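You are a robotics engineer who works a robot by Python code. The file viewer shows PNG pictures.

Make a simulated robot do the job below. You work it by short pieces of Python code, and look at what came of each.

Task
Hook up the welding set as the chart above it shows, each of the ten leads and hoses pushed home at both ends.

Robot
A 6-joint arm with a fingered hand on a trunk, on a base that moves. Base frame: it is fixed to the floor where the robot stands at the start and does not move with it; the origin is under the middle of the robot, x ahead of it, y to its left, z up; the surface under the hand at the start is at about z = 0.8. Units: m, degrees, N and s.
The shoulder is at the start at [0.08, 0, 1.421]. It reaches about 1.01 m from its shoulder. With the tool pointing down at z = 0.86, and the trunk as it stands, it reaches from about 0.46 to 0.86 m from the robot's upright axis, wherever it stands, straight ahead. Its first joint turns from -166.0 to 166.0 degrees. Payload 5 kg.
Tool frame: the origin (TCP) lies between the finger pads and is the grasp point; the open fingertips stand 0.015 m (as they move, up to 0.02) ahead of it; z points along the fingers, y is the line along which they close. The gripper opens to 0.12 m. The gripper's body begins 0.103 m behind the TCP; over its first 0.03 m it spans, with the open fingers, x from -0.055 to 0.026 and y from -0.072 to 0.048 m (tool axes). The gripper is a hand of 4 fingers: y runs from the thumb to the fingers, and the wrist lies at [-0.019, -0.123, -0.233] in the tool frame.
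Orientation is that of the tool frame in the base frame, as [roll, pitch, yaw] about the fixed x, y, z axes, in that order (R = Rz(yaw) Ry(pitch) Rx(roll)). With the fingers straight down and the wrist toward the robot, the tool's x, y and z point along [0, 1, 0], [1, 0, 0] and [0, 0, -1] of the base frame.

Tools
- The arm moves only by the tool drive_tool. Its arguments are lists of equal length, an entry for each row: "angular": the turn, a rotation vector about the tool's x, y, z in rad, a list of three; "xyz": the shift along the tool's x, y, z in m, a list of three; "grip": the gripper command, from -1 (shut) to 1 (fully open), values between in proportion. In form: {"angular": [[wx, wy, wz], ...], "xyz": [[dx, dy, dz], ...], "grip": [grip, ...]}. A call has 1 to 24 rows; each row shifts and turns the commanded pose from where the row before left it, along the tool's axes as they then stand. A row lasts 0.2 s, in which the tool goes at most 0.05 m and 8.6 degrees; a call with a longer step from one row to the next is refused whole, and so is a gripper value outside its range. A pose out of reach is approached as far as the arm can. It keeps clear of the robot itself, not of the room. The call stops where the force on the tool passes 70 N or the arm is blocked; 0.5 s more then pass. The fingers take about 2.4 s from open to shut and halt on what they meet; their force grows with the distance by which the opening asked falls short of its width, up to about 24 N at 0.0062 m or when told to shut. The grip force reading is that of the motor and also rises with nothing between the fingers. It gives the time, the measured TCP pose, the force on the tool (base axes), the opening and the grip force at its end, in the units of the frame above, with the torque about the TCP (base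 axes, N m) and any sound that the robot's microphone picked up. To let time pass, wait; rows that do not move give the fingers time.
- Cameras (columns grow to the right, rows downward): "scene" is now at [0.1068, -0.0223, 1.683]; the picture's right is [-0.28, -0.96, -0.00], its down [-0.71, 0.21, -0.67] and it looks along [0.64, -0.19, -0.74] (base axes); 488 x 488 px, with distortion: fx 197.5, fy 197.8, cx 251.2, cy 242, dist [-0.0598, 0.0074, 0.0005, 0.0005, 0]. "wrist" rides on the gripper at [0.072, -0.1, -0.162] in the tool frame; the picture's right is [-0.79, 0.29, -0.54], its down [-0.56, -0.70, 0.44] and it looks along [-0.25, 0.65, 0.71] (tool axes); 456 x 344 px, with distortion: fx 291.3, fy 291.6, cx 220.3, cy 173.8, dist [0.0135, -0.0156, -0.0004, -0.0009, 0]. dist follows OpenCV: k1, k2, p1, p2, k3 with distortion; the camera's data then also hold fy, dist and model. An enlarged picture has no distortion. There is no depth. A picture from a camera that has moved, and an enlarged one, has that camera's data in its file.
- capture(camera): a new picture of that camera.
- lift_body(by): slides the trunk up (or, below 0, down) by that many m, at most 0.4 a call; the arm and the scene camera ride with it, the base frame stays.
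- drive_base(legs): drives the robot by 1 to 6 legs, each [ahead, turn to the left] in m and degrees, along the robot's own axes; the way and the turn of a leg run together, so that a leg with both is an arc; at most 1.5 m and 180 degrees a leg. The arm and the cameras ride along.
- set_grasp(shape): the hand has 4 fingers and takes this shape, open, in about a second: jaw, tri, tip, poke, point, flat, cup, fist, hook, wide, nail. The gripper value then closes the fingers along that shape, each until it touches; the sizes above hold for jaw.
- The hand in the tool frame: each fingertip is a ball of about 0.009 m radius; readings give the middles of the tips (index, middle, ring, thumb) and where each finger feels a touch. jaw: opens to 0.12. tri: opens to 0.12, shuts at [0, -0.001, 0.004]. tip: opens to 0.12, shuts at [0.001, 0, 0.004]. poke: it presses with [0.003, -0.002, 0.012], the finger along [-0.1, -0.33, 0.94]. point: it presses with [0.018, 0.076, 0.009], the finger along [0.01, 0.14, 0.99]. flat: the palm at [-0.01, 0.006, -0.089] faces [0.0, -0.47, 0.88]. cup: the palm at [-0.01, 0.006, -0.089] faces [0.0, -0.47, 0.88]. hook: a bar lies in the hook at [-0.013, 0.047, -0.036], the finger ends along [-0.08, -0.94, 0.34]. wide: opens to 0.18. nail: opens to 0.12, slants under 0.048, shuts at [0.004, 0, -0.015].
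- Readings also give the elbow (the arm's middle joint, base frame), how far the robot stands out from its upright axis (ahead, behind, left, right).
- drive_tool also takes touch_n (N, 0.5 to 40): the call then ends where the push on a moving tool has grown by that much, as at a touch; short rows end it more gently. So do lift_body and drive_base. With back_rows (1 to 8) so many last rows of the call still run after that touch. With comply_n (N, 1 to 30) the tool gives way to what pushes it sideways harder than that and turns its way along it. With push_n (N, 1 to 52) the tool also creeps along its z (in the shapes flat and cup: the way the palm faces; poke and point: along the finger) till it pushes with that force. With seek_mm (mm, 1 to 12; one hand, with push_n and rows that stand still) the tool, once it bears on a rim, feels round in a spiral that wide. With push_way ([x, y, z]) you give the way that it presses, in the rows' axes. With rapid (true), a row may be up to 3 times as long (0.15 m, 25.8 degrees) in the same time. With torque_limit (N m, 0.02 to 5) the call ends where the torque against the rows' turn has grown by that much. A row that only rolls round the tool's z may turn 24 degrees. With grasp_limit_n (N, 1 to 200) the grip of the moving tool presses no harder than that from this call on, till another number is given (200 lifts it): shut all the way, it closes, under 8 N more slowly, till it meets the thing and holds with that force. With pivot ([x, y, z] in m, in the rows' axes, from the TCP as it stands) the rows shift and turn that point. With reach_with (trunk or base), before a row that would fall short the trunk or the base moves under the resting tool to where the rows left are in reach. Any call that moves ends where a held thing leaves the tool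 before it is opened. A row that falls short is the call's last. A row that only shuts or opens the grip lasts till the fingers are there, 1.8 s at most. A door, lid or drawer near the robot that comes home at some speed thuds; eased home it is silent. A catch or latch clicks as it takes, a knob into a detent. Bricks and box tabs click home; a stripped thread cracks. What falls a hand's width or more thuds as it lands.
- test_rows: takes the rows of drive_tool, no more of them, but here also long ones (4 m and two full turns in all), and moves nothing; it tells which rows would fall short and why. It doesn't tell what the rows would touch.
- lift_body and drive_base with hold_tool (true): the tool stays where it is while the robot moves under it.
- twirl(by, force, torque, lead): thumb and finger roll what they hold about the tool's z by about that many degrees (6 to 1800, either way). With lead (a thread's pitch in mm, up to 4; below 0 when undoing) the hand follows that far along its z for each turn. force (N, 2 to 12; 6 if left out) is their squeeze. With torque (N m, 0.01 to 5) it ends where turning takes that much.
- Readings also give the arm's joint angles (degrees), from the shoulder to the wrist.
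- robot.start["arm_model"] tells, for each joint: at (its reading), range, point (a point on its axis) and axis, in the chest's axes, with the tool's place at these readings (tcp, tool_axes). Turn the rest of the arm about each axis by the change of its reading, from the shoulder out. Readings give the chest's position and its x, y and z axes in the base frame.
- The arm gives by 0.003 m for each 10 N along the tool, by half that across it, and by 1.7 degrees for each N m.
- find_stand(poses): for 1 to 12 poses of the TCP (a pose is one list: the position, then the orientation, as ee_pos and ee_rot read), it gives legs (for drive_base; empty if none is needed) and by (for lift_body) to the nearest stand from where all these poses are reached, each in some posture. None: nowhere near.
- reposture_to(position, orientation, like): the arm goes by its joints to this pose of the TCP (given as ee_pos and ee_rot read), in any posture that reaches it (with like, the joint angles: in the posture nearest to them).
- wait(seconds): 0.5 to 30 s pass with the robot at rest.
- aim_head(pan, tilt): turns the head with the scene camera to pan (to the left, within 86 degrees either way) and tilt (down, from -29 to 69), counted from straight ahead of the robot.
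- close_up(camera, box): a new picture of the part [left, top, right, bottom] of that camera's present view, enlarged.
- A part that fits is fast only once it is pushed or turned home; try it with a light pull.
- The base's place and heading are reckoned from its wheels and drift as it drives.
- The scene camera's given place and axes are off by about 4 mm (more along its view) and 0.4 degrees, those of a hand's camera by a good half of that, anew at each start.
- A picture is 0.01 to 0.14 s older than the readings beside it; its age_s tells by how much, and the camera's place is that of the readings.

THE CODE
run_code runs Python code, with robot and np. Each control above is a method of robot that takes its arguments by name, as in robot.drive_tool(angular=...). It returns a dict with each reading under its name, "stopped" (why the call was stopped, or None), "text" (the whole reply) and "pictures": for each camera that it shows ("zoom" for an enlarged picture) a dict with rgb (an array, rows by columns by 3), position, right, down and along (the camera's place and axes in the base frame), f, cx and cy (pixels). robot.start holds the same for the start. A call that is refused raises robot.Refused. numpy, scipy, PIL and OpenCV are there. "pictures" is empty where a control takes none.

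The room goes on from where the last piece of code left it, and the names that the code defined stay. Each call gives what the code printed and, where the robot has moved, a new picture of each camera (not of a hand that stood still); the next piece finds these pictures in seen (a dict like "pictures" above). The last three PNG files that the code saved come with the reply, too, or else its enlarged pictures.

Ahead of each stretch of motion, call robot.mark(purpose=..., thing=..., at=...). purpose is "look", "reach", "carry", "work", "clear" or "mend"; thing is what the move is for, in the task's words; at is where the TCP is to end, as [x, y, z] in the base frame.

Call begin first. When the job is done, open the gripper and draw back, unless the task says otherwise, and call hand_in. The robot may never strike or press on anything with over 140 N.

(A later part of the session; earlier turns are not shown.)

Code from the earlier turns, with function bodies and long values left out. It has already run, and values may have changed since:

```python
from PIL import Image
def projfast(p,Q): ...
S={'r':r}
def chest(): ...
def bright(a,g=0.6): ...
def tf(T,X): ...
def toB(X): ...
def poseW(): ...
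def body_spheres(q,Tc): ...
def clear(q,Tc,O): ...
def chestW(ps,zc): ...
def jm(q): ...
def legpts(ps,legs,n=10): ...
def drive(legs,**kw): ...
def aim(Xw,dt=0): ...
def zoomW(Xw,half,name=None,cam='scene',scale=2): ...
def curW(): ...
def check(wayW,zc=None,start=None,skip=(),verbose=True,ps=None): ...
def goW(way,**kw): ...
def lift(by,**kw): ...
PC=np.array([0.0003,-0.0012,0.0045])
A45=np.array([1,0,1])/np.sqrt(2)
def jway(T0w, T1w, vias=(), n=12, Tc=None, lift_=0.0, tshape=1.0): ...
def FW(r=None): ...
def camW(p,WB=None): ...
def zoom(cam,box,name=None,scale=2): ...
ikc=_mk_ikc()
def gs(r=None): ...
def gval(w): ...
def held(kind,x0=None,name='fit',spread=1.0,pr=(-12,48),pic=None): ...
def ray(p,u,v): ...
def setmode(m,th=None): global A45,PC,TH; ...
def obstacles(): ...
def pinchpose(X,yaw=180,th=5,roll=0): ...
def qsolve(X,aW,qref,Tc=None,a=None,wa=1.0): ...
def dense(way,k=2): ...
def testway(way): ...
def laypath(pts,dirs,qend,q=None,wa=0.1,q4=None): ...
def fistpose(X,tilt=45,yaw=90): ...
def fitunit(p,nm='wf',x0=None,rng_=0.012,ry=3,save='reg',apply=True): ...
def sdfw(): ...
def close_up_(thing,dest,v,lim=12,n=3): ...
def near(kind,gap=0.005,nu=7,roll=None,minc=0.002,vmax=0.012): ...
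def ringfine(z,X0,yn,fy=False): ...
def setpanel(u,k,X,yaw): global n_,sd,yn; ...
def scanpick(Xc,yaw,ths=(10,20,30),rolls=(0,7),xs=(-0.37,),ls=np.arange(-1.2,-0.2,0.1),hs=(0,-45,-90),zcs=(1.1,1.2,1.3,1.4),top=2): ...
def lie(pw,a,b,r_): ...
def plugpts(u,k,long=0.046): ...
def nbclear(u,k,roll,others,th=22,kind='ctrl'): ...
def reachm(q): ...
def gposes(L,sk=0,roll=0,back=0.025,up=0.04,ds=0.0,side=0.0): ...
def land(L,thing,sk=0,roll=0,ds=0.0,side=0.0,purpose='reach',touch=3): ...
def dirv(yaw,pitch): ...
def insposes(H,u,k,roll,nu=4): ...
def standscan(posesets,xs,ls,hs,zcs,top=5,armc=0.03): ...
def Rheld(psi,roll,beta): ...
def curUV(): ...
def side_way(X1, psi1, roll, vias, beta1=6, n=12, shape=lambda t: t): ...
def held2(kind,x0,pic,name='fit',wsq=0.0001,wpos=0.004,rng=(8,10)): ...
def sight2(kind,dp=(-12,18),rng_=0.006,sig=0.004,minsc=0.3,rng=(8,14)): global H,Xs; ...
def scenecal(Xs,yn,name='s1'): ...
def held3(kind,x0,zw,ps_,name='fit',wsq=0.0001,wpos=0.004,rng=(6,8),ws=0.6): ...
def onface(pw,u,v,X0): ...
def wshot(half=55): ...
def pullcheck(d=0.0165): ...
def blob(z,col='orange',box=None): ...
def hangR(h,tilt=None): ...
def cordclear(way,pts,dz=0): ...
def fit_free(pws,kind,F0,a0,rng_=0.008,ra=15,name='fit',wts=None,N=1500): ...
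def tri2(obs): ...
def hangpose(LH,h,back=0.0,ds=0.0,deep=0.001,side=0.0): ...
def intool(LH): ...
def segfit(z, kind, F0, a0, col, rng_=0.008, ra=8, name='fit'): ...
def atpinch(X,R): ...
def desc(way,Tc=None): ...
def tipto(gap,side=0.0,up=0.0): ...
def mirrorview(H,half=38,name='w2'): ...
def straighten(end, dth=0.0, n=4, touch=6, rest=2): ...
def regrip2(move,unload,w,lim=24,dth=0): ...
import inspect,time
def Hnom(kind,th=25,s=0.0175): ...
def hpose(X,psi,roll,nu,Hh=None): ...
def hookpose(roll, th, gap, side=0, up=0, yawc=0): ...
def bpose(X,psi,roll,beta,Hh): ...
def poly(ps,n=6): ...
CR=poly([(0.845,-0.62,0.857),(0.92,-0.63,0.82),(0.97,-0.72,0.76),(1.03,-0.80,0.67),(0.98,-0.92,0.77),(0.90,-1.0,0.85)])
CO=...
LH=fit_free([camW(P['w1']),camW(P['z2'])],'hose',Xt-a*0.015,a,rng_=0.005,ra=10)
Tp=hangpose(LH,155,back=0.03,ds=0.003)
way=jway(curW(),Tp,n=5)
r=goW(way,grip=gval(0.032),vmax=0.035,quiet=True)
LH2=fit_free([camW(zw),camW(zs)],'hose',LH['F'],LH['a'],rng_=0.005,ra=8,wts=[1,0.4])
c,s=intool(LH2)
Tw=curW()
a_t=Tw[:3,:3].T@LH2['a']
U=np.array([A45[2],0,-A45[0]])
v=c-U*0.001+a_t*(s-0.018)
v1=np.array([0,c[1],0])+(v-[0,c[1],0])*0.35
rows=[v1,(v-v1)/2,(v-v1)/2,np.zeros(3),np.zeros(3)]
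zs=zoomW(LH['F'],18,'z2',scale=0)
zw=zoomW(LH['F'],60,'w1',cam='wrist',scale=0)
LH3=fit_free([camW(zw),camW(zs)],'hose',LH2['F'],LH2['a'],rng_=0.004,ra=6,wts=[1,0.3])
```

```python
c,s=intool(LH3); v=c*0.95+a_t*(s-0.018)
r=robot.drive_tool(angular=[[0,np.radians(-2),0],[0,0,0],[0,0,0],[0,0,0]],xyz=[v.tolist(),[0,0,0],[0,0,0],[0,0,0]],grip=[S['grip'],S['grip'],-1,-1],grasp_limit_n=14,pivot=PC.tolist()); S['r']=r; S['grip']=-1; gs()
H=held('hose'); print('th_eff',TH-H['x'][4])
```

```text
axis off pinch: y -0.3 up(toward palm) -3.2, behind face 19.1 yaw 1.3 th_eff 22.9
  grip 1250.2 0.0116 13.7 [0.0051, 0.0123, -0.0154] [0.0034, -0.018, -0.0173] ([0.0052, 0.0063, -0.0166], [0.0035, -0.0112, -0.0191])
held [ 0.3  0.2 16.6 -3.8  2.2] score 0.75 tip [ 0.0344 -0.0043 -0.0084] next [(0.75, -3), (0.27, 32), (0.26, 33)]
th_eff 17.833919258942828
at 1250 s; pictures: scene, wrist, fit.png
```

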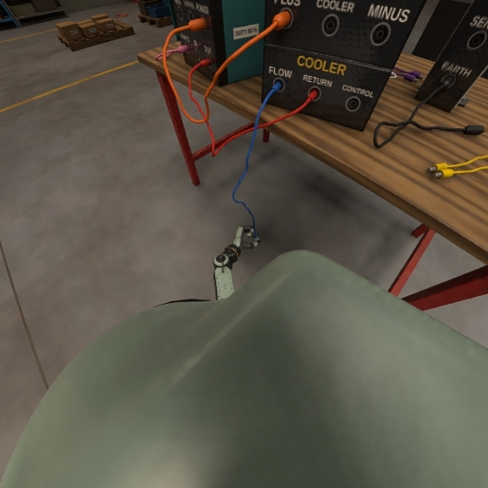

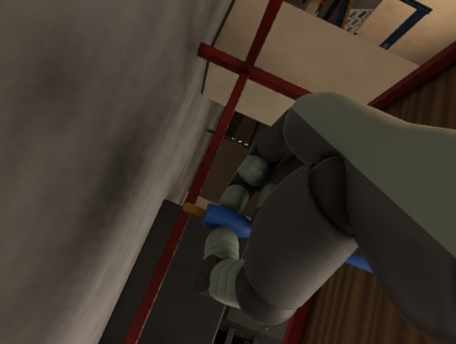

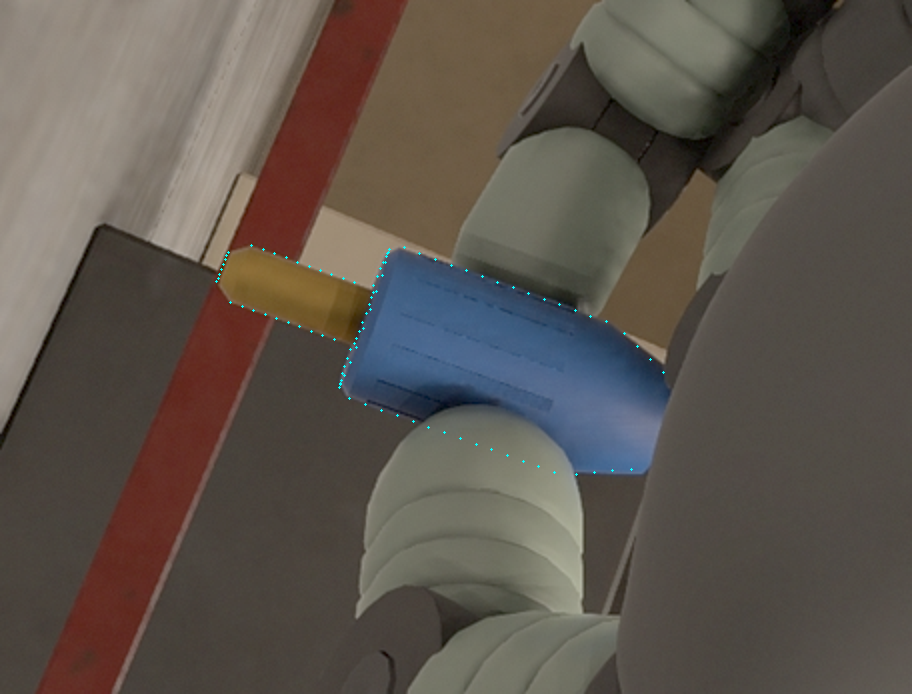

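```python
IN_=insposes(H,'wf','IN',-10,nu=9); ps0=poseW()
for a_,t_ in [(0.45,0),(0.55,0),(0.55,-10),(0.65,0),(0.65,-10),(0.75,0),(0.75,-10),(0.85,-10)]:
    ps=legpts(ps0,[[a_,t_]],1)[-1]; o=[]
    for zc in (1.30,1.42,1.5):
        Ci=np.linalg.inv(chestW(ps,zc)); qs=[ikc(Ci@T) for T in IN_]
        o.append('-' if any(q is None for q in qs) else '%s m%.0f r%.0f'%(qs[1].round(0).astype(int).tolist(),min(jm(q) for q in qs),min(reachm(q)*1000 for q in qs)))
    print(a_,t_,ps.round(2),o)
```

```text
0.45 0 [  1.45  -0.69 -78.88] ['-', '-', '-']
0.55 0 [  1.47  -0.79 -78.88] ['[64, 45, 47, -52, -109, 137] m4 r9', '-', '-']
0.55 -10 [  1.42  -0.8  -88.88] ['[51, 34, 66, -54, -117, 131] m-4 r60', '[51, 38, 40, -48, -103, 150] m10 r5', '-']
0.65 0 [  1.49  -0.89 -78.88] ['[73, 37, 61, -54, -107, 126] m7 r39', '-', '-']
0.65 -10 [  1.44  -0.9  -88.88] ['[60, 26, 80, -57, -113, 121] m-2 r100', '[60, 27, 59, -52, -101, 138] m12 r42', '-']
0.75 0 [  1.51  -0.99 -78.88] ['[82, 33, 68, -55, -101, 118] m11 r56', '[82, 36, 43, -53, -88, 137] m5 r1', '-']
0.75 -10 [  1.45  -1.   -88.88] ['[70, 21, 88, -57, -107, 113] m4 r127', '[70, 21, 69, -53, -95, 129] m16 r67', '[70, 25, 48, -53, -86, 143] m23 r18']
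0.85 -10 [  1.46  -1.09 -88.88] ['[81, 19, 91, -54, -99, 106] m11 r139', '[81, 18, 73, -54, -87, 122] m23 r77', '[81, 21, 54, -55, -78, 135] m30 r28']
at 1250 s; pictures: none, as the robot has not moved
```

```python
ps0=poseW(); z0=S['r']['chest position'][2]; O=obstacles()
T0w=curW(); Tc0=S['WB']@chest(); Ci0=np.linalg.inv(Tc0)
wA=laypath([(0.955,-0.705,0.275),(0.972,-0.735,0.335),(0.99,-0.765,0.41)],[dirv(-110,-72),dirv(-105,-55),dirv(-103,-36)],np.array([30,5,85,-85,-70,60.]),wa=0.3); desc(wA); check(wA)
ps1=legpts(ps0,[[0.36,0]],1)[-1]; Tc1=chestW(ps1,z0); TA=Tc1@Ci0@wA[-1]; print('after drive',tf(TA,PC),ps1)
TB=bpose((1.075,-1.155,0.53),-122,-62,5,H); qB=ikc(np.linalg.inv(Tc1)@TB); print('B',qB.round(0),jm(qB),reachm(qB))
Tc2=chestW(ps1,z0+0.4)
for psi,ro in [(-150,-30),(-160,-10),(-165,0),(-170,10),(-180,0),(-150,0)]:
    TC=bpose((1.02,-1.14,0.92),psi,ro,14,H); qC=ikc(np.linalg.inv(Tc2)@TC); o=[]
    for f in (0.25,0.5,0.75,1):
        q=ikc(np.linalg.inv(chestW(legpts(ps1,[[0.54*f,-10*f]],1)[-1],z0+0.4))@TC); o.append(None if q is None else q.round(0).astype(int).tolist())
    print(psi,ro,None if qC is None else qC.round(0),o)
ps2=legpts(ps1,[[0.54,-10]],1)[-1]; print(ps2,[ikc(np.linalg.inv(chestW(ps2,z0+0.4))@T).round(0) for T in IN_])
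```

```text
[ 37.   7.  69. -94. -58.  45.] [ 33.   7.  77. -91. -64.  54.] [ 30.   9.  87. -88. -70.  61.] 
  pinch [ 0.95 -0.7   0.28] nose yaw -109 up -72 U up -5 [37, 7, 69, -94, -58, 45]
  pinch [ 0.97 -0.73  0.34] nose yaw -105 up -55 U up -14 [33, 7, 77, -91, -64, 54]
  pinch [ 0.99 -0.76  0.41] nose yaw -103 up -36 U up -24 [30, 9, 87, -88, -70, 61]
joint margin 45 [ 30.   9.  87. -88. -70.  61.] clear 0.198 ('floor', 'cam') max step 5 end q [ 30.   9.  87. -88. -70.  61.]
after drive [ 1.0647 -1.1162  0.4101] [  1.4358  -0.6038 -78.8773]
B [  25.   25.   72. -103.  -95.   98.] 19.856876421261262 0.10057595575109024
-150 -30 [  33.   40.   62.  -77. -113.  116.] [[38, 23, 92, -80, -109, 101], [46, 10, 112, -77, -101, 93], [60, -1, 125, -69, -89, 86], [81, -8, 132, -54, -72, 77]]
-160 -10 [  36.   41.   72.  -61. -118.  121.] [[42, 27, 98, -65, -117, 106], [51, 15, 117, -62, -112, 94], [65, 6, 130, -54, -104, 84], [86, 1, 136, -39, -93, 72]]
-165 0 [  38.   41.   77.  -54. -120.  126.] [[44, 27, 102, -57, -121, 110], [54, 17, 119, -54, -117, 97], [69, 9, 131, -46, -111, 86], [89, 6, 136, -32, -103, 74]]
-170 10 [  40.   40.   82.  -46. -121.  131.] [[47, 27, 105, -48, -123, 116], [57, 18, 122, -46, -121, 103], [73, 11, 132, -37, -116, 90], [93, 9, 136, -24, -110, 77]]
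-180 0 [  39.   48.   63.  -51. -126.  142.] [[44, 33, 91, -59, -128, 122], [53, 22, 111, -60, -125, 108], [66, 14, 124, -55, -118, 96], [83, 9, 131, -45, -110, 85]]
-150 0 [  38.   34.   89.  -52. -113.  112.] [[45, 22, 111, -51, -113, 98], [57, 12, 127, -45, -109, 87], [75, 5, 136, -33, -103, 75], [97, 4, 138, -16, -97, 60]]
[  1.4934  -1.14   -88.8773] [array([ 85.,  18.,  99., -55., -95., 102.]), array([ 87.,  25.,  90., -53., -98.,  99.]), array([  88.,   33.,   80.,  -52., -103.,   95.])]
at 1250 s; pictures: none, as the robot has not moved
```

```python
TB=bpose((1.075,-1.14,0.405),-118,-66,0,H); qB=ikc(np.linalg.inv(Tc1)@TB); print('B',qB.round(0),jm(qB),reachm(qB))
zc2=z0+0.55; Tc2=chestW(ps1,zc2)
for psi,ro in [(-140,-40),(-150,-30),(-160,-20),(-165,-10),(-150,-10)]:
    TC=bpose((1.02,-1.14,0.92),psi,ro,14,H); qC=ikc(np.linalg.inv(Tc2)@TC); o=[]
    for f in (0.25,0.5,0.75,1):
        q=ikc(np.linalg.inv(chestW(legpts(ps1,[[0.48*f,-10*f]],1)[-1],zc2))@TC); o.append(None if q is None else q.round(0).astype(int).tolist())
    print(psi,ro,None if qC is None else qC.round(0),o)
ps2=legpts(ps1,[[0.48,-10]],1)[-1]; print(ps2,[ikc(np.linalg.inv(chestW(ps2,zc2))@T).round(0) for T in IN_])
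```

```text
B [  26.   23.   52. -104.  -95.  115.] 20.302128877039266 0.04459721954562901
-140 -40 [  32.   44.   22.  -77. -101.  146.] [[36, 19, 67, -82, -98, 125], [42, 4, 87, -83, -90, 119], [53, -7, 100, -82, -77, 116], [71, -16, 107, -80, -56, 114]]
-150 -30 [  33.   48.   22.  -66. -103.  149.] [[37, 23, 68, -73, -104, 127], [43, 8, 88, -74, -97, 118], [53, -4, 102, -72, -86, 113], [69, -12, 110, -68, -69, 107]]
-160 -20 [  35.   49.   26.  -57. -105.  152.] [[39, 26, 69, -64, -109, 131], [45, 12, 89, -66, -104, 120], [55, 0, 103, -64, -94, 113], [70, -8, 112, -60, -80, 105]]
-165 -10 [  36.   43.   43.  -51. -107.  149.] [[41, 25, 75, -56, -110, 132], [48, 12, 94, -57, -106, 122], [58, 1, 107, -55, -97, 113], [73, -6, 115, -50, -84, 102]]
-150 -10 [  36.   32.   63.  -55. -101.  132.] [[41, 17, 87, -56, -100, 120], [49, 5, 103, -54, -94, 111], [61, -5, 114, -49, -83, 102], [79, -12, 120, -39, -69, 87]]
[  1.487   -1.0804 -88.8773] [array([ 78.,  15.,  76., -56., -86., 126.]), array([ 80.,  23.,  68., -54., -88., 122.]), array([ 82.,  31.,  58., -50., -92., 117.])]
at 1250 s; pictures: none, as the robot has not moved
```

```python
robot.mark(purpose='carry',thing='blue hose',at=toB(IN_[-1][:3,3]).tolist())
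if testway(dense(wA,2)):
    r=goW(wA,vmax=0.03,wmax=6,quiet=True); print(r['stopped']); gs()
    drive([[0.34,0]],touch_n=8); gs(); FW()
    aim((1.0,-0.95,0.6)); z=zoomW((1.0,-0.92,0.62),100,'z1')
```

```text
every row is in reach
None
  grip 1252.8 0.0115 14.0 [0.0051, 0.0123, -0.0154] [0.0034, -0.018, -0.0173] ([0.005, 0.0064, -0.0169], [0.0043, -0.0111, -0.0194])
stopped: None | time_s: 1260.2 | ee_pos: [1.0571, -0.633, 0.4046] | force: [-0.3, -0.1, -0.4] | robot x, y, heading: [1.6544, -0.4209, -111.8]
  W [  1.4283  -0.5954 -79.2773]
  grip 1260.2 0.0113 14.2 [0.0051, 0.0123, -0.0154] [0.0026, -0.0186, -0.0182] ([0.0051, 0.0065, -0.0173], [0.0041, -0.0116, -0.0193])
  F W [-0.2 -0.2 -0.4] T W [-0.034 -0.022  0.01 ] tips [0.0051, 0.0123, -0.0154] [0.0026, -0.0186, -0.0182]
at 1261 s; pictures: scene, wrist, z1.png
```

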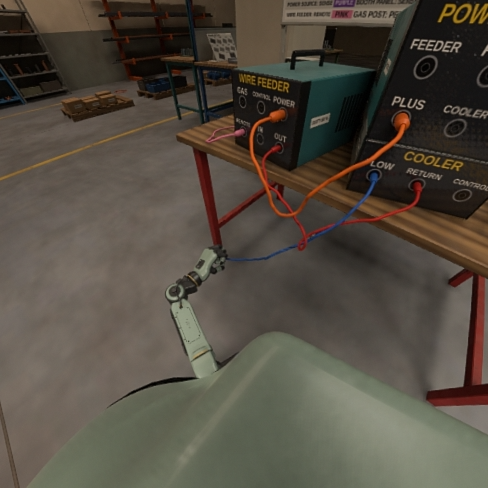

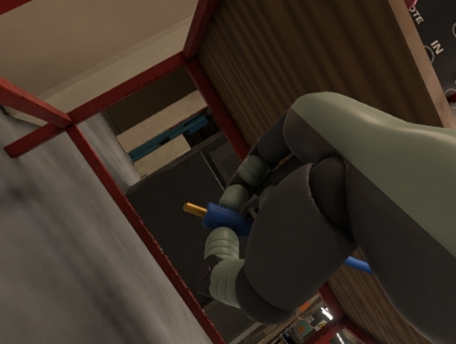

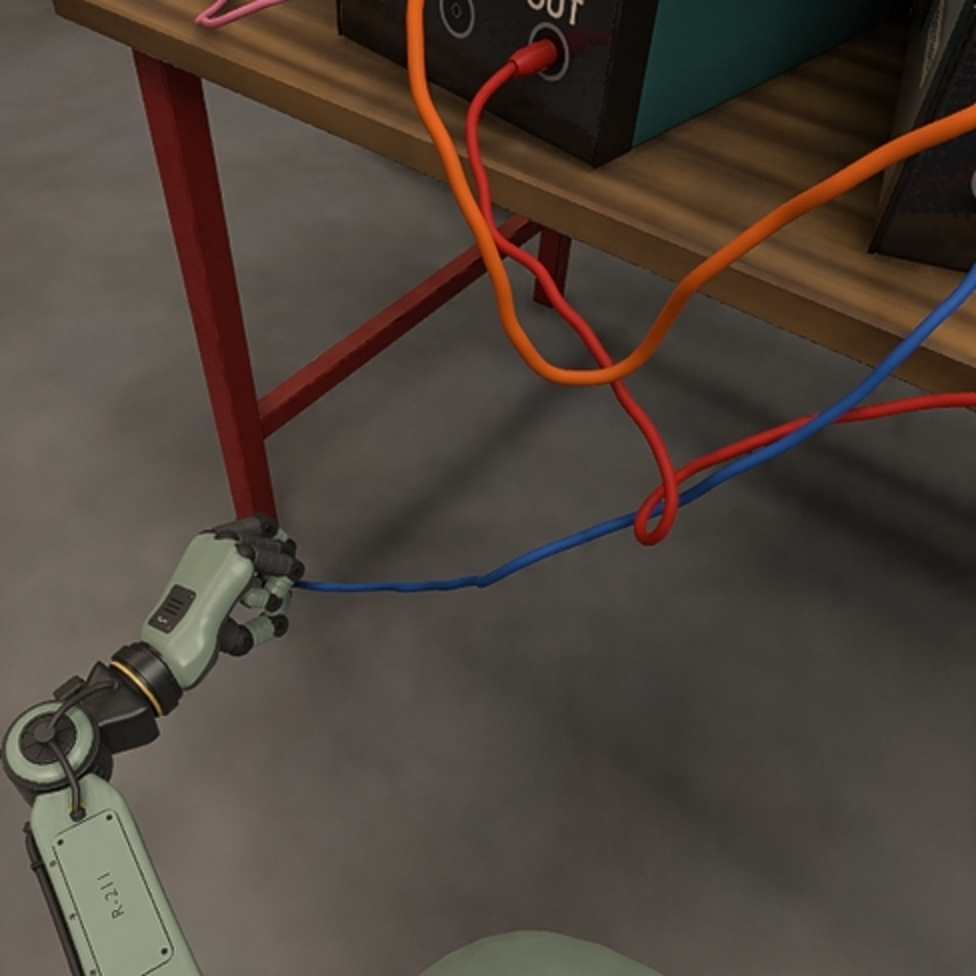

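```python
TB=bpose((1.07,-1.165,0.415),-116,-66,0,H); way=jway(curW(),TB,n=4); ck=check(way)
Tc=S['WB']@chest(); q=ikc(np.linalg.inv(Tc)@TB); X,Rr=body_spheres(q,Tc)
cl=[round(float((np.linalg.norm(X[:,None]+[0,0,d]-np.vstack([CO,CR])[None],axis=2)-Rr[:,None]).min()),3) for d in np.linspace(0,0.55,8)]; print(cl)
if ck[0]>8 and min(cl)>0.02 and testway(dense(way,2)):
    r=goW(way,vmax=0.03,wmax=6,quiet=True); print(r['stopped']); lift(0.28); lift(0.27); gs(); FW()
    aim((0.9,-1.0,0.85)); z=zoomW((1.0,-0.95,0.8),75,'z1')
    H=held2('hose',H['x'],zoom('wrist',[150,150,310,270]),rng=(10,20)); print('th_eff',TH-H['x'][4])
```

```text
joint margin 21 [  25.   28.   46. -104.  -94.  116.] clear 0.298 ('legFL', 'idx') max step 8 end q [  25.   28.   46. -104.  -94.  116.]
[0.277, 0.257, 0.227, 0.201, 0.151, 0.125, 0.131, 0.159]
every row is in reach
None
stopped: None | time_s: 1267.4 | ee_pos: [1.0375, -0.6973, 0.6876] | chest position: [1.6536, -0.4203, 1.1338]
stopped: None | time_s: 1271.4 | ee_pos: [1.0373, -0.6971, 0.9579] | chest position: [1.6551, -0.4212, 1.4038]
  grip 1271.4 0.0 13.0 [0.0058, 0.003, -0.0152] [0.0029, -0.0104, -0.0169] (None, None)
  F W [ 0.2  0.5 -0.7] T W [0.011 0.019 0.03 ] tips [0.0058, 0.003, -0.0152] [0.0029, -0.0104, -0.0169]
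held2 [-0.2 -0.9 15.9  4.7 25.8] score 0.39 tip [ 0.0352 -0.0001 -0.018 ] next [(0.38, 4, 26), (0.38, 4, 27), (0.37, 2, 16), (0.37, 2, 16), (0.37, 2, 16)]
th_eff -5.760797802547373
at 1273 s; pictures: scene, wrist, z1.png, fit.png
```

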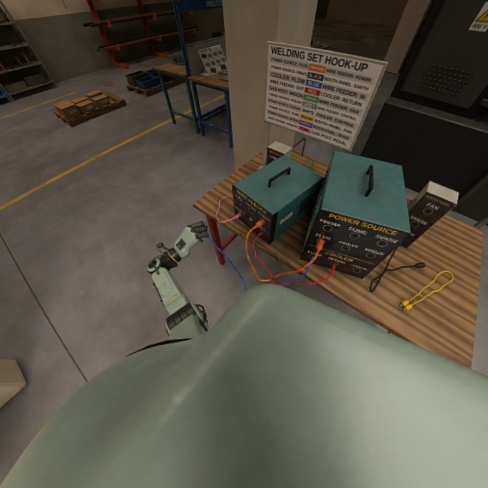

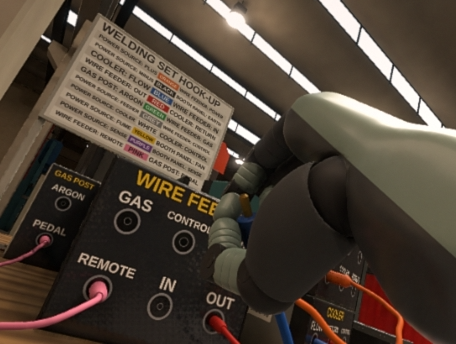

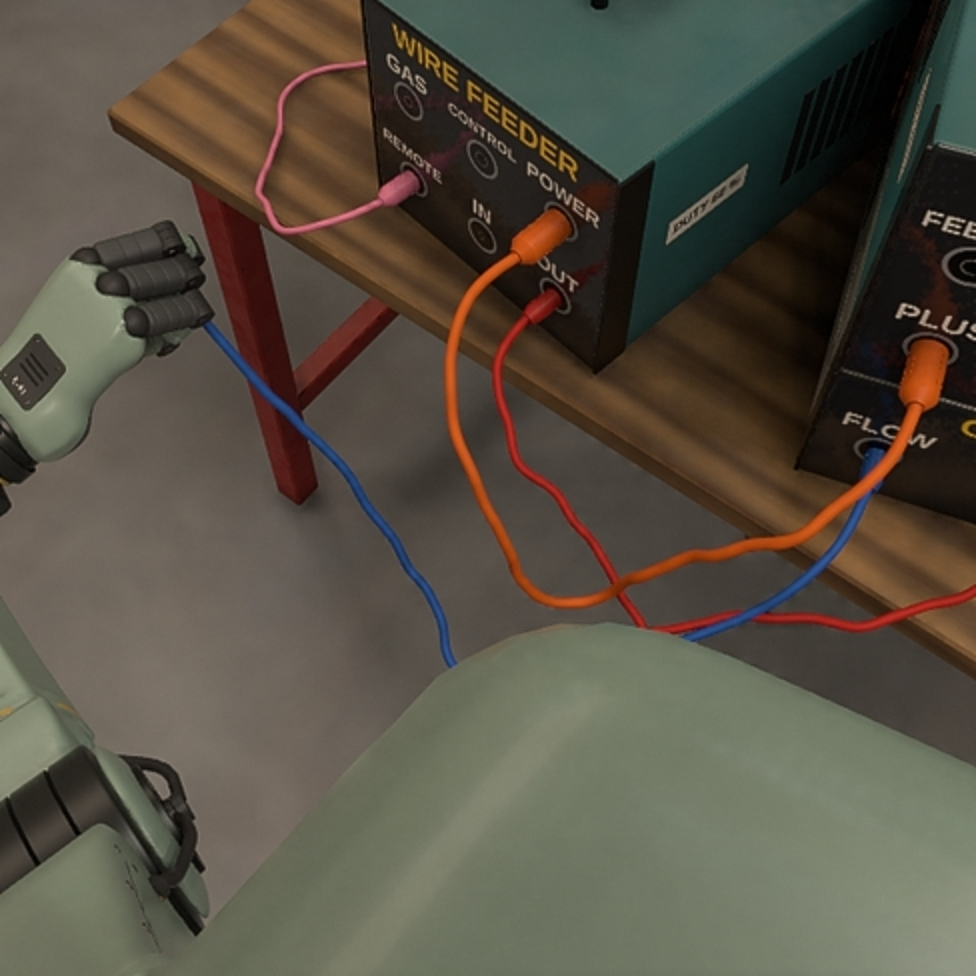

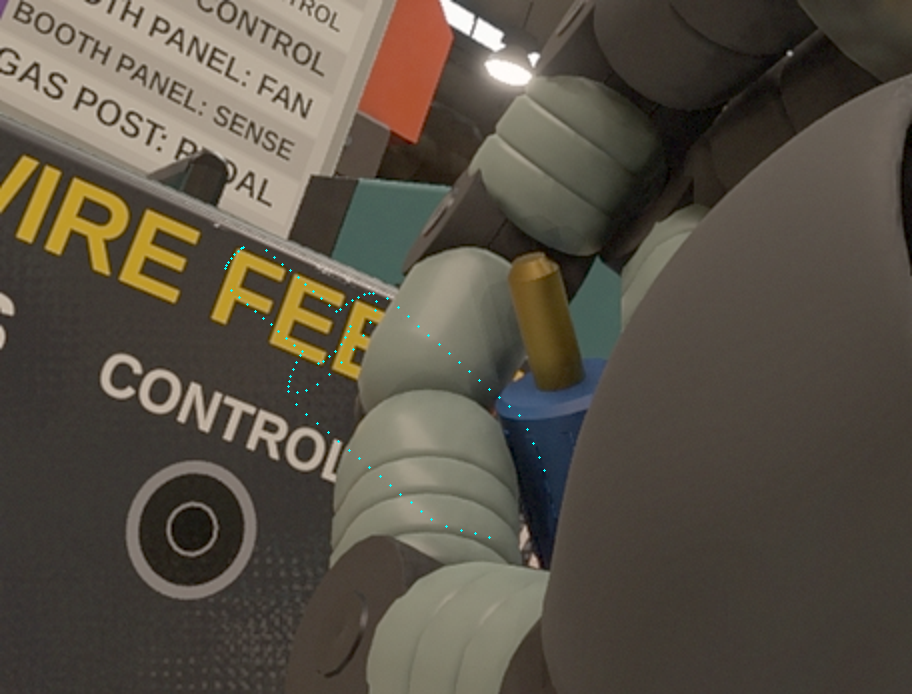

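```python
setmode('nail',18); LH0=dict(F=np.array([0.945,-0.70,0.23]),a=np.array([-0.08,0,-0.997]),kind='hose'); ps=poseW(); print(ps)
for h in (90,100,110,120,130):
    for zc in (0.80,0.86,0.92):
        Tc=chestW(ps,zc); Ci=np.linalg.inv(Tc); Ts=[hangpose(LH0,h,back=b) for b in (0.06,0)]; qs=[ikc(Ci@T) for T in Ts]
        if any(q is None for q in qs): continue
        w=tf(Ts[1],np.array([-0.019,-0.123,-0.233])); print(h,zc,[q.round(0).astype(int).tolist() for q in qs],'m %.0f'%min(jm(q) for q in qs),'wrist',w.round(2),'rb %.2f'%np.hypot(*(w-ps)[:2]),'c %.2f'%min(clear(q,Tc,O)[0] for q in qs))
```

```text
[  1.4282  -0.5953 -79.2773]
90 0.8 [[63, 14, 67, -79, -87, 23], [69, 8, 75, -79, -81, 20]] m 28 wrist [ 1.07 -0.9   0.32] rb 0.47 c 0.20
90 0.86 [[63, 18, 50, -80, -84, 36], [69, 12, 59, -82, -79, 32]] m 31 wrist [ 1.07 -0.9   0.32] rb 0.47 c 0.20
100 0.8 [[62, 6, 77, -80, -78, 19], [70, 3, 82, -81, -71, 17]] m 37 wrist [ 1.11 -0.87  0.32] rb 0.43 c 0.19
100 0.86 [[62, 10, 62, -83, -77, 31], [70, 5, 67, -85, -70, 29]] m 38 wrist [ 1.11 -0.87  0.32] rb 0.43 c 0.19
100 0.92 [[62, 17, 39, -87, -75, 46], [70, 11, 48, -90, -69, 43]] m 25 wrist [ 1.11 -0.87  0.32] rb 0.43 c 0.19
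110 0.8 [[62, -1, 85, -81, -69, 16], [72, -3, 87, -81, -60, 14]] m 46 wrist [ 1.14 -0.84  0.32] rb 0.38 c 0.19
110 0.86 [[62, 2, 71, -86, -67, 28], [72, 0, 74, -88, -59, 27]] m 48 wrist [ 1.14 -0.84  0.32] rb 0.38 c 0.19
110 0.92 [[62, 8, 52, -91, -67, 42], [72, 5, 56, -95, -59, 41]] m 38 wrist [ 1.14 -0.84  0.32] rb 0.38 c 0.19
120 0.8 [[64, -8, 91, -82, -57, 14], [75, -8, 92, -82, -47, 12]] m 43 wrist [ 1.16 -0.81  0.32] rb 0.35 c 0.19
120 0.86 [[64, -5, 78, -89, -56, 27], [75, -5, 79, -92, -46, 26]] m 56 wrist [ 1.16 -0.81  0.32] rb 0.35 c 0.19
120 0.92 [[64, 0, 61, -97, -57, 41], [75, 0, 62, -103, -48, 42]] m 47 wrist [ 1.16 -0.81  0.32] rb 0.35 c 0.19
130 0.8 [[68, -14, 96, -84, -43, 12], [80, -12, 95, -82, -32, 9]] m 39 wrist [ 1.17 -0.77  0.32] rb 0.31 c 0.19
130 0.86 [[68, -11, 83, -95, -43, 27], [80, -9, 82, -99, -32, 28]] m 52 wrist [ 1.17 -0.77  0.32] rb 0.31 c 0.19
130 0.92 [[68, -6, 67, -106, -45, 43], [80, -5, 66, -115, -35, 48]] m 49 wrist [ 1.17 -0.77  0.32] rb 0.31 c 0.19
at 1273 s; pictures: none, as the robot has not moved
```

```python
Tg=hangpose(LH0,100); Tg[:3,3]+=[0.0,-0.02,0.01]
robot.mark(purpose='mend',thing='blue hose plug',at=toB(Tg[:3,3]).tolist())
lift(-0.27); lift(-0.275)
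way=jway(curW(),Tg,[(1.02,-0.95,0.34)],n=8); ck=check(way)
if ck[0]>8 and testway(dense(way,2)):
    r=goW(way,vmax=0.035,wmax=6,quiet=True); print(r['stopped'])
aim((0.96,-0.72,0.35)); z=zoomW((0.96,-0.74,0.45),70,'z1')
```

```text
stopped: the held thing left the tool; the commanded pose is now the measured one | time_s: 1273.3 | ee_pos: [1.0372, -0.697, 0.9579] | chest position: [1.6552, -0.4211, 1.4038]
stopped: None | time_s: 1277.3 | ee_pos: [1.0376, -0.6967, 0.6841] | chest position: [1.6554, -0.4209, 1.1306]
Traceback (most recent call last):
  File "code446", line 4, in <module>
    way=jway(curW(),Tg,[(1.02,-0.95,0.34)],n=8); ck=check(way)
  File "code33", line 17, in jway
    R=(Tc@fk(q0+(q1-q0)*s))[:3,:3]
                 ~~^~~
TypeError: unsupported operand type(s) for -: 'NoneType' and 'float'
at 1277 s; pictures: scene, wrist
```

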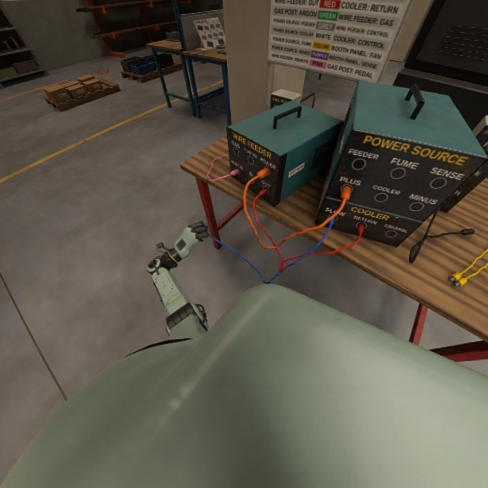

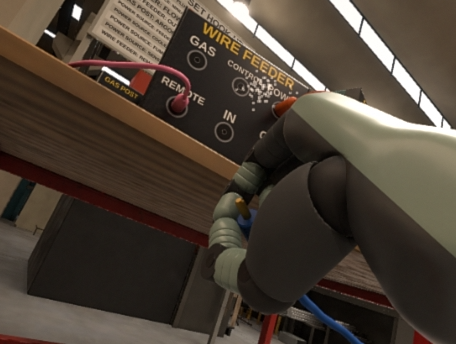

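```python
lift(-0.27)
way=jway(curW(),Tg,[(1.02,-0.95,0.34)],n=8); ck=check(way)
if ck[0]>8 and testway(dense(way,2)):
    r=goW(way,vmax=0.035,wmax=6,quiet=True); print(r['stopped'])
aim((0.96,-0.72,0.35)); z=zoomW((0.96,-0.74,0.45),70,'z1')
```

```text
stopped: None | time_s: 1283.2 | ee_pos: [1.0382, -0.6968, 0.4128] | chest position: [1.6553, -0.4202, 0.8601]
joint margin 21 [  25.   27.   48. -103.  -94.  114.] clear 0.206 ('floor', 'cam') max step 5 end q [ 67.   7.  68. -83. -72.  27.]
every row is in reach
None
at 1289 s; pictures: scene, wrist, z1.png
```

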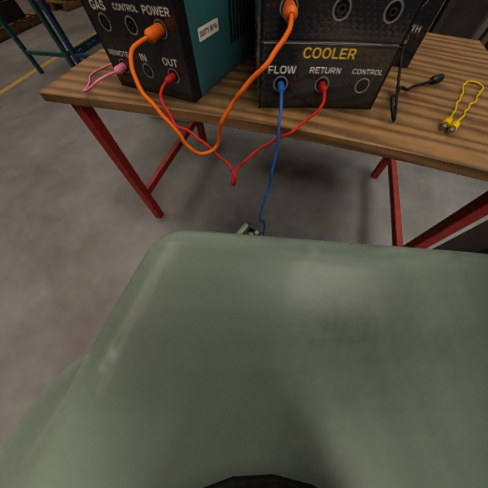

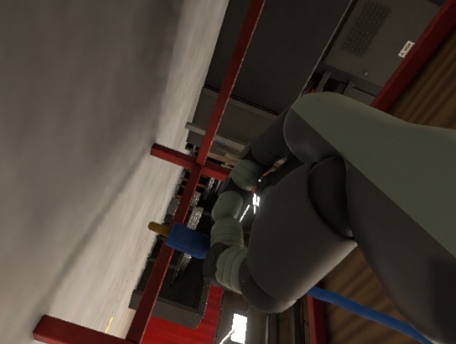

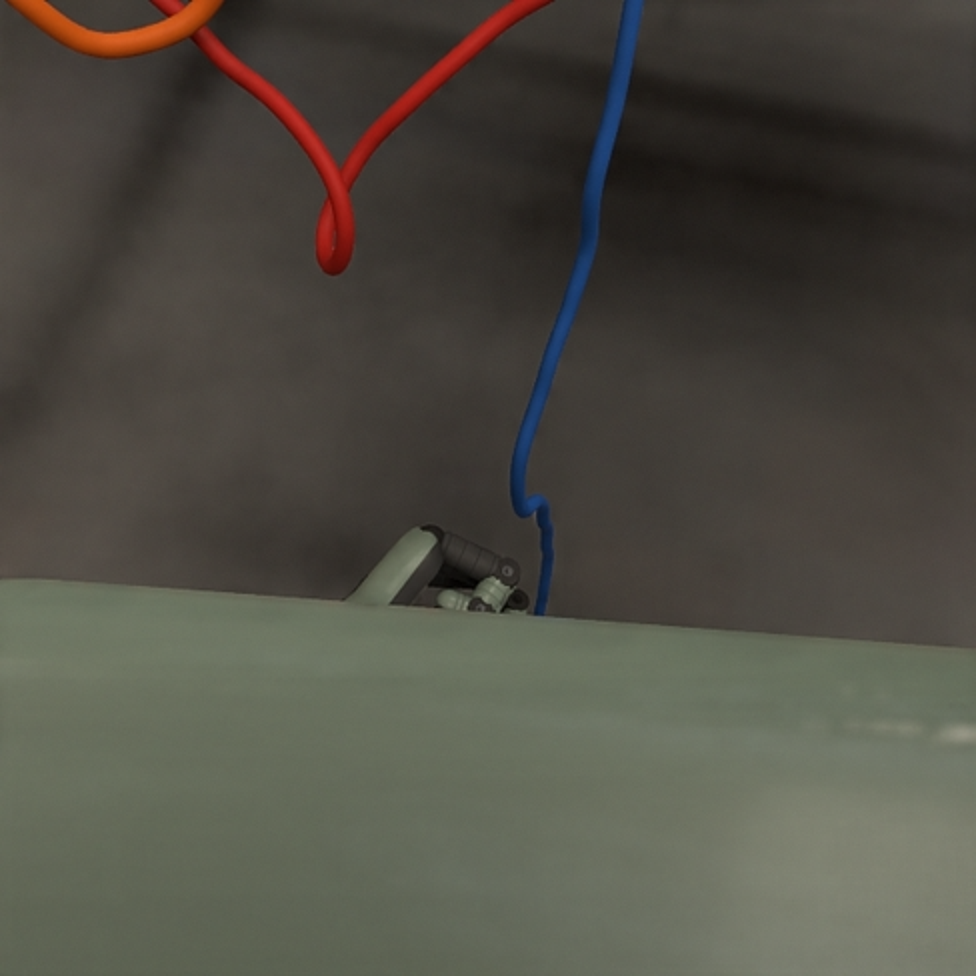

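```python
U=np.array([A45[2],0,-A45[0]]); v=U*0.02+A45*0.012; S['grip']=gval(0.034)
r=robot.drive_tool(angular=[[0,0,0]]*4,xyz=[(v/2).tolist()]*2+[[0,0,0]]*2,grip=[-1,S['grip'],S['grip'],S['grip']]); S['r']=r
r=robot.wait(seconds=3); S['r']=r
ims=[]
for i in range(4):
    z=zoom('wrist',[110,150,290,286],'w1',scale=0); ims.append(z['rgb']); time.sleep(0.35)
Image.fromarray(np.vstack([np.hstack(ims[:2]),np.hstack(ims[2:])])).save('w2.png')
```

```text
at 1296 s; pictures: scene, wrist, w2.png
```

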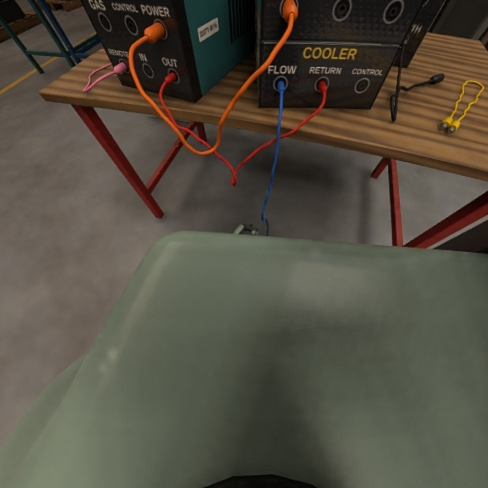

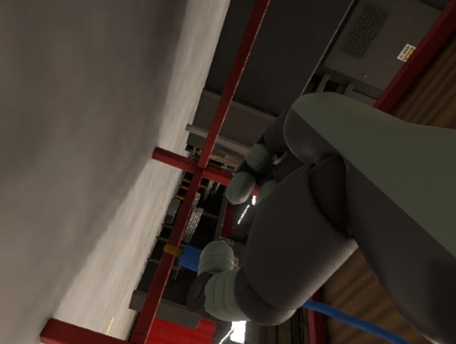

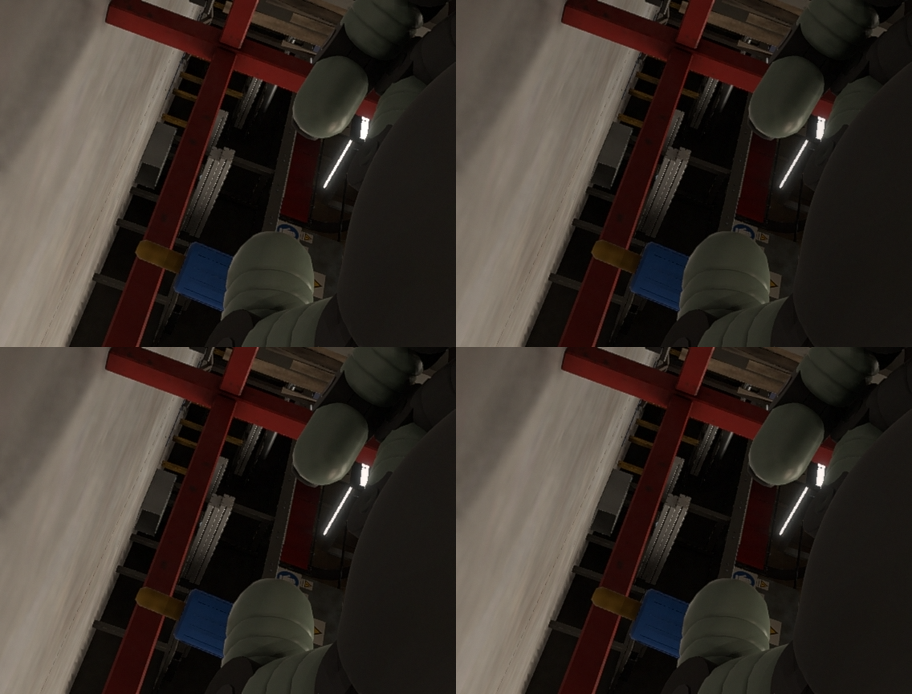

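```python
zw=zoom('wrist',[140,218,240,293],'w1',scale=0); pw=camW(zw); print('old place px',projfast(pw,np.array([0.944,-0.686,0.2295])))
o,d_=ray(camW(seen['wrist']),183,256); d_=np.array(d_)/np.linalg.norm(d_); pos=camW(seen['wrist'])['position']; k=(np.array([0.944,-0.686,0.2295])-pos)@d_; F0=pos+d_*k; print(F0,k)
LH2=fit_free([pw],'hose',F0,[-0.08,0,-1],rng_=0.014,ra=10,N=4000); intool(LH2)
```

```text
old place px [[222.341  165.4863]]
[ 0.9464 -0.6842  0.2258] 0.23873028293362683
free F [ 0.9442 -0.683   0.2246] a [-0.017 -0.082 -0.996] score 0.68 others [(0.68, [3.0, 6.0, -2.0]), (0.67, [1.0, -2.0, 0.0]), (0.67, [3.0, -1.0, -0.0]), (0.66, [0.0, -8.0, 2.0])]
axis off pinch: y -11.5 up(toward palm) -56.0, behind face 16.1 yaw -2.9 th_eff 13.0
at 1296 s; pictures: fit.png
```

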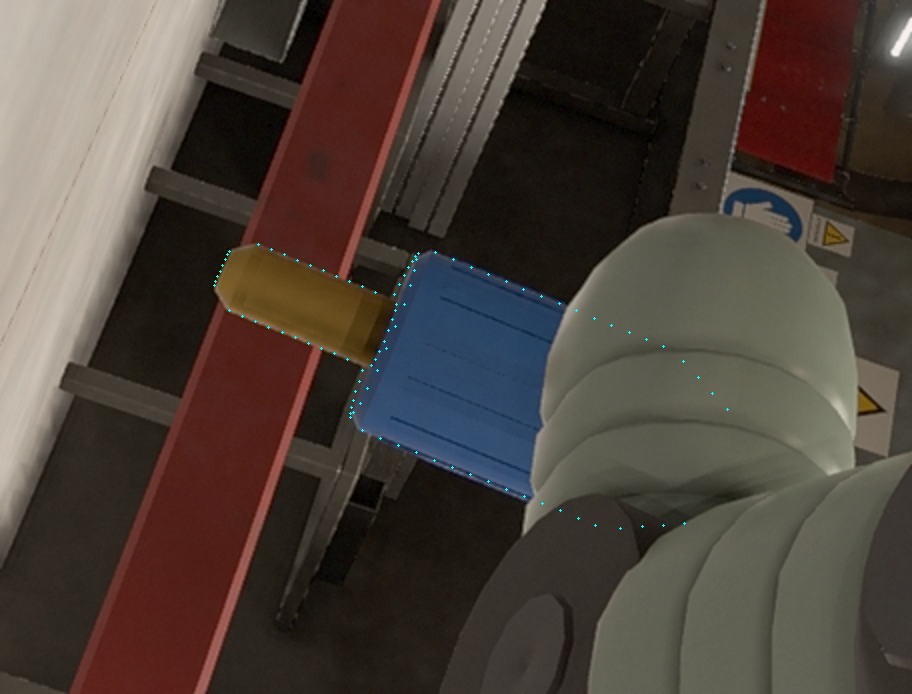

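```python
setmode('nail',19); LH2['a']=np.array([-0.07,-0.03,-0.997]); LH2['a']/=np.linalg.norm(LH2['a']); LH2['F']=np.array([0.944,-0.684,0.2255])
G=hangpose(LH2,100,ds=0.003,deep=0); Tp=hangpose(LH2,100,ds=0.003,back=0.03); check([Tp,G])
r=goW([Tp,G],vmax=0.015,quiet=True); print(r['stopped'],r.get('touch'))
zw=zoomW(LH2['F']-LH2['a']*0.008,60,'w1',cam='wrist',scale=0)
LH3=fit_free([camW(zw)],'hose',LH2['F'],LH2['a'],rng_=0.005,ra=6); intool(LH3)
```

```text
joint margin 42 [ 66.   8.  65. -83. -73.  29.] clear 0.198 ('floor', 'cam') max step 4 end q [ 72.   4.  71. -82. -66.  27.]
None None
free F [ 0.946  -0.6847  0.2248] a [-0.105  0.034 -0.994] score 0.79 others [(0.79, [-3.0, -4.0, 1.0]), (0.78, [1.0, -2.0, 1.0]), (0.78, [1.0, -2.0, 1.0]), (0.71, [5.0, -8.0, 4.0])]
axis off pinch: y -5.6 up(toward palm) 0.5, behind face 19.9 yaw 1.5 th_eff 22.6
at 1297 s; pictures: scene, wrist, fit.png
```

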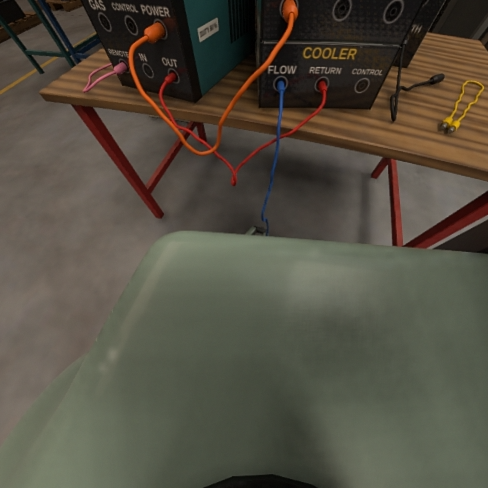

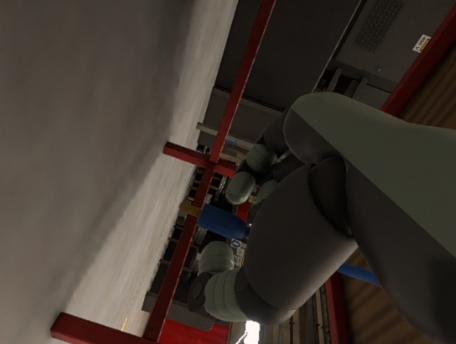

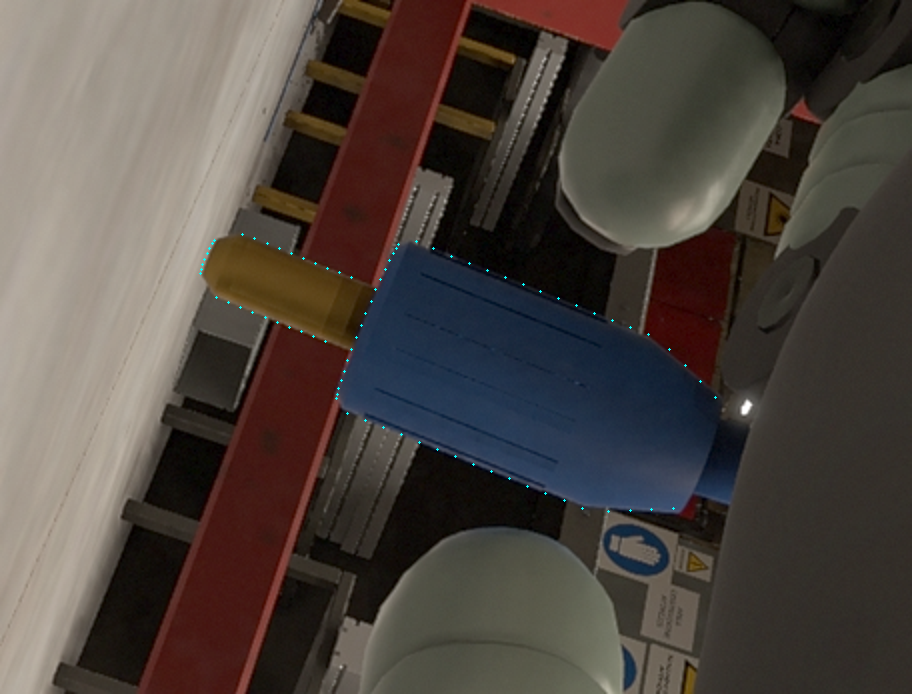

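```python
a_t=curW()[:3,:3].T@LH3['a']; v=np.array([0,-0.004,0])+a_t*0.001
r=robot.drive_tool(angular=[[0,0,0]]*4,xyz=[v.tolist(),[0,0,0],[0,0,0],[0,0,0]],grip=[S['grip'],S['grip'],-1,-1],grasp_limit_n=14); S['r']=r; S['grip']=-1; gs()
H=held('hose'); print('th_eff',TH-H['x'][4])
```

```text
grip 1300.0 0.0087 14.7 [0.0044, 0.0101, -0.0151] [0.002, -0.0186, -0.017] ([0.0045, 0.0049, -0.0163], [0.0031, -0.0107, -0.0161])
held [-0.7 -0.7 18.7 -1.1 -5.5] score 0.72 tip [ 0.0342 -0.0042 -0.0016] next [(0.71, 0), (0.3, 9), (0.3, 31)]
th_eff 24.505810352464806
at 1300 s; pictures: scene, wrist, fit.png
```

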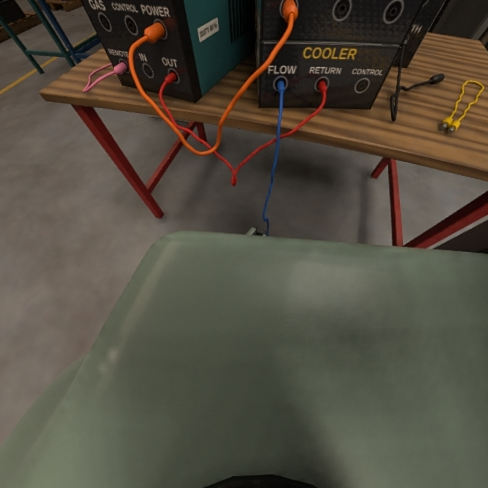

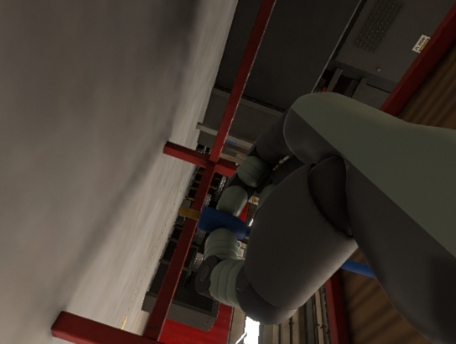

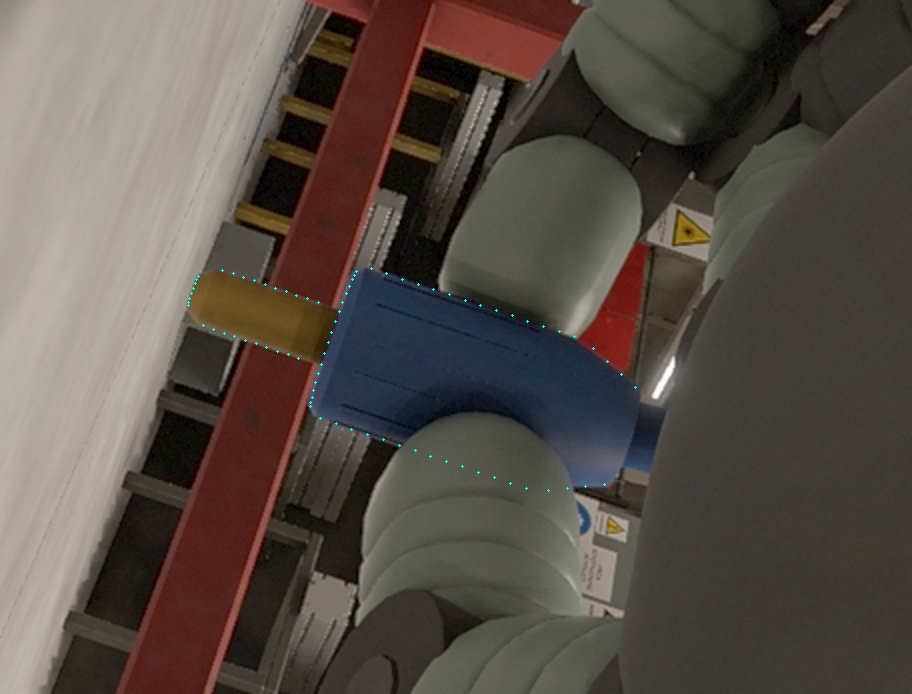

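```python
Tc=S['WB']@chest(); Ci=np.linalg.inv(Tc); z0=S['r']['chest position'][2]; ps1=poseW()
wA=[bpose(X,p,ro,b,H) for X,p,ro,b in [((0.955,-0.735,0.26),-82,0,-76),((0.972,-0.81,0.285),-85,0,-60),((0.995,-0.92,0.32),-92,0,-42),((1.02,-1.04,0.36),-102,0,-22),((1.04,-1.14,0.395),-114,0,-5)]]
check(wA); print([ikc(Ci@T).round(0).astype(int).tolist() for T in wA],'cords',cordclear(wA,np.vstack([CO,CR]))); print(testway(dense(wA,2)))
TB=bpose((1.035,-1.165,0.395+0.27),-142,0,22,H); TcB=chestW(ps1,z0+0.27); qB=ikc(np.linalg.inv(TcB)@TB); print('B',qB.round(0),jm(qB),reachm(qB))
def vclear(q,Tc,d0,d1,pts): 
    X,Rr=body_spheres(q,Tc); return [round(float((np.linalg.norm(X[:,None]+[0,0,d]-pts[None],axis=2)-Rr[:,None]).min()),3) for d in np.linspace(d0,d1,6)]
print(vclear(ikc(Ci@wA[-1]),Tc,0,0.27,np.vstack([CO,CR])),vclear(qB,TcB,0,0.26,np.vstack([CO,CR])))
TC=TB.copy(); TC[2,3]+=0.26
print([ikc(np.linalg.inv(chestW(legpts(ps1,[[0.48*f,-10*f]],1)[-1],z0+0.53))@TC).round(0).astype(int).tolist() for f in (0.25,0.5,0.75,1)])
```

```text
joint margin 23 [ 51.  14.  99. -32. -92.  55.] clear 0.211 ('floor', 'cam') max step 6 end q [ 41.  20.  94. -35. -91.  84.]
[[71, 3, 86, -59, -71, 16], [66, 4, 95, -46, -79, 19], [58, 10, 98, -37, -89, 34], [50, 15, 99, -32, -92, 57], [41, 20, 94, -35, -91, 84]] cords 0.16
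every row is in reach
True
B [ 33.  21.  82. -54. -86. 133.] 28.904244263656764 0.13309166963327002
[0.218, 0.184, 0.152, 0.123, 0.103, 0.096] [0.147, 0.111, 0.088, 0.081, 0.086, 0.085]
[[39, 7, 101, -51, -83, 124], [48, -6, 115, -46, -76, 115], [65, -16, 124, -34, -63, 101], [90, -20, 128, -11, -52, 73]]
at 1300 s; pictures: scene, wrist
```

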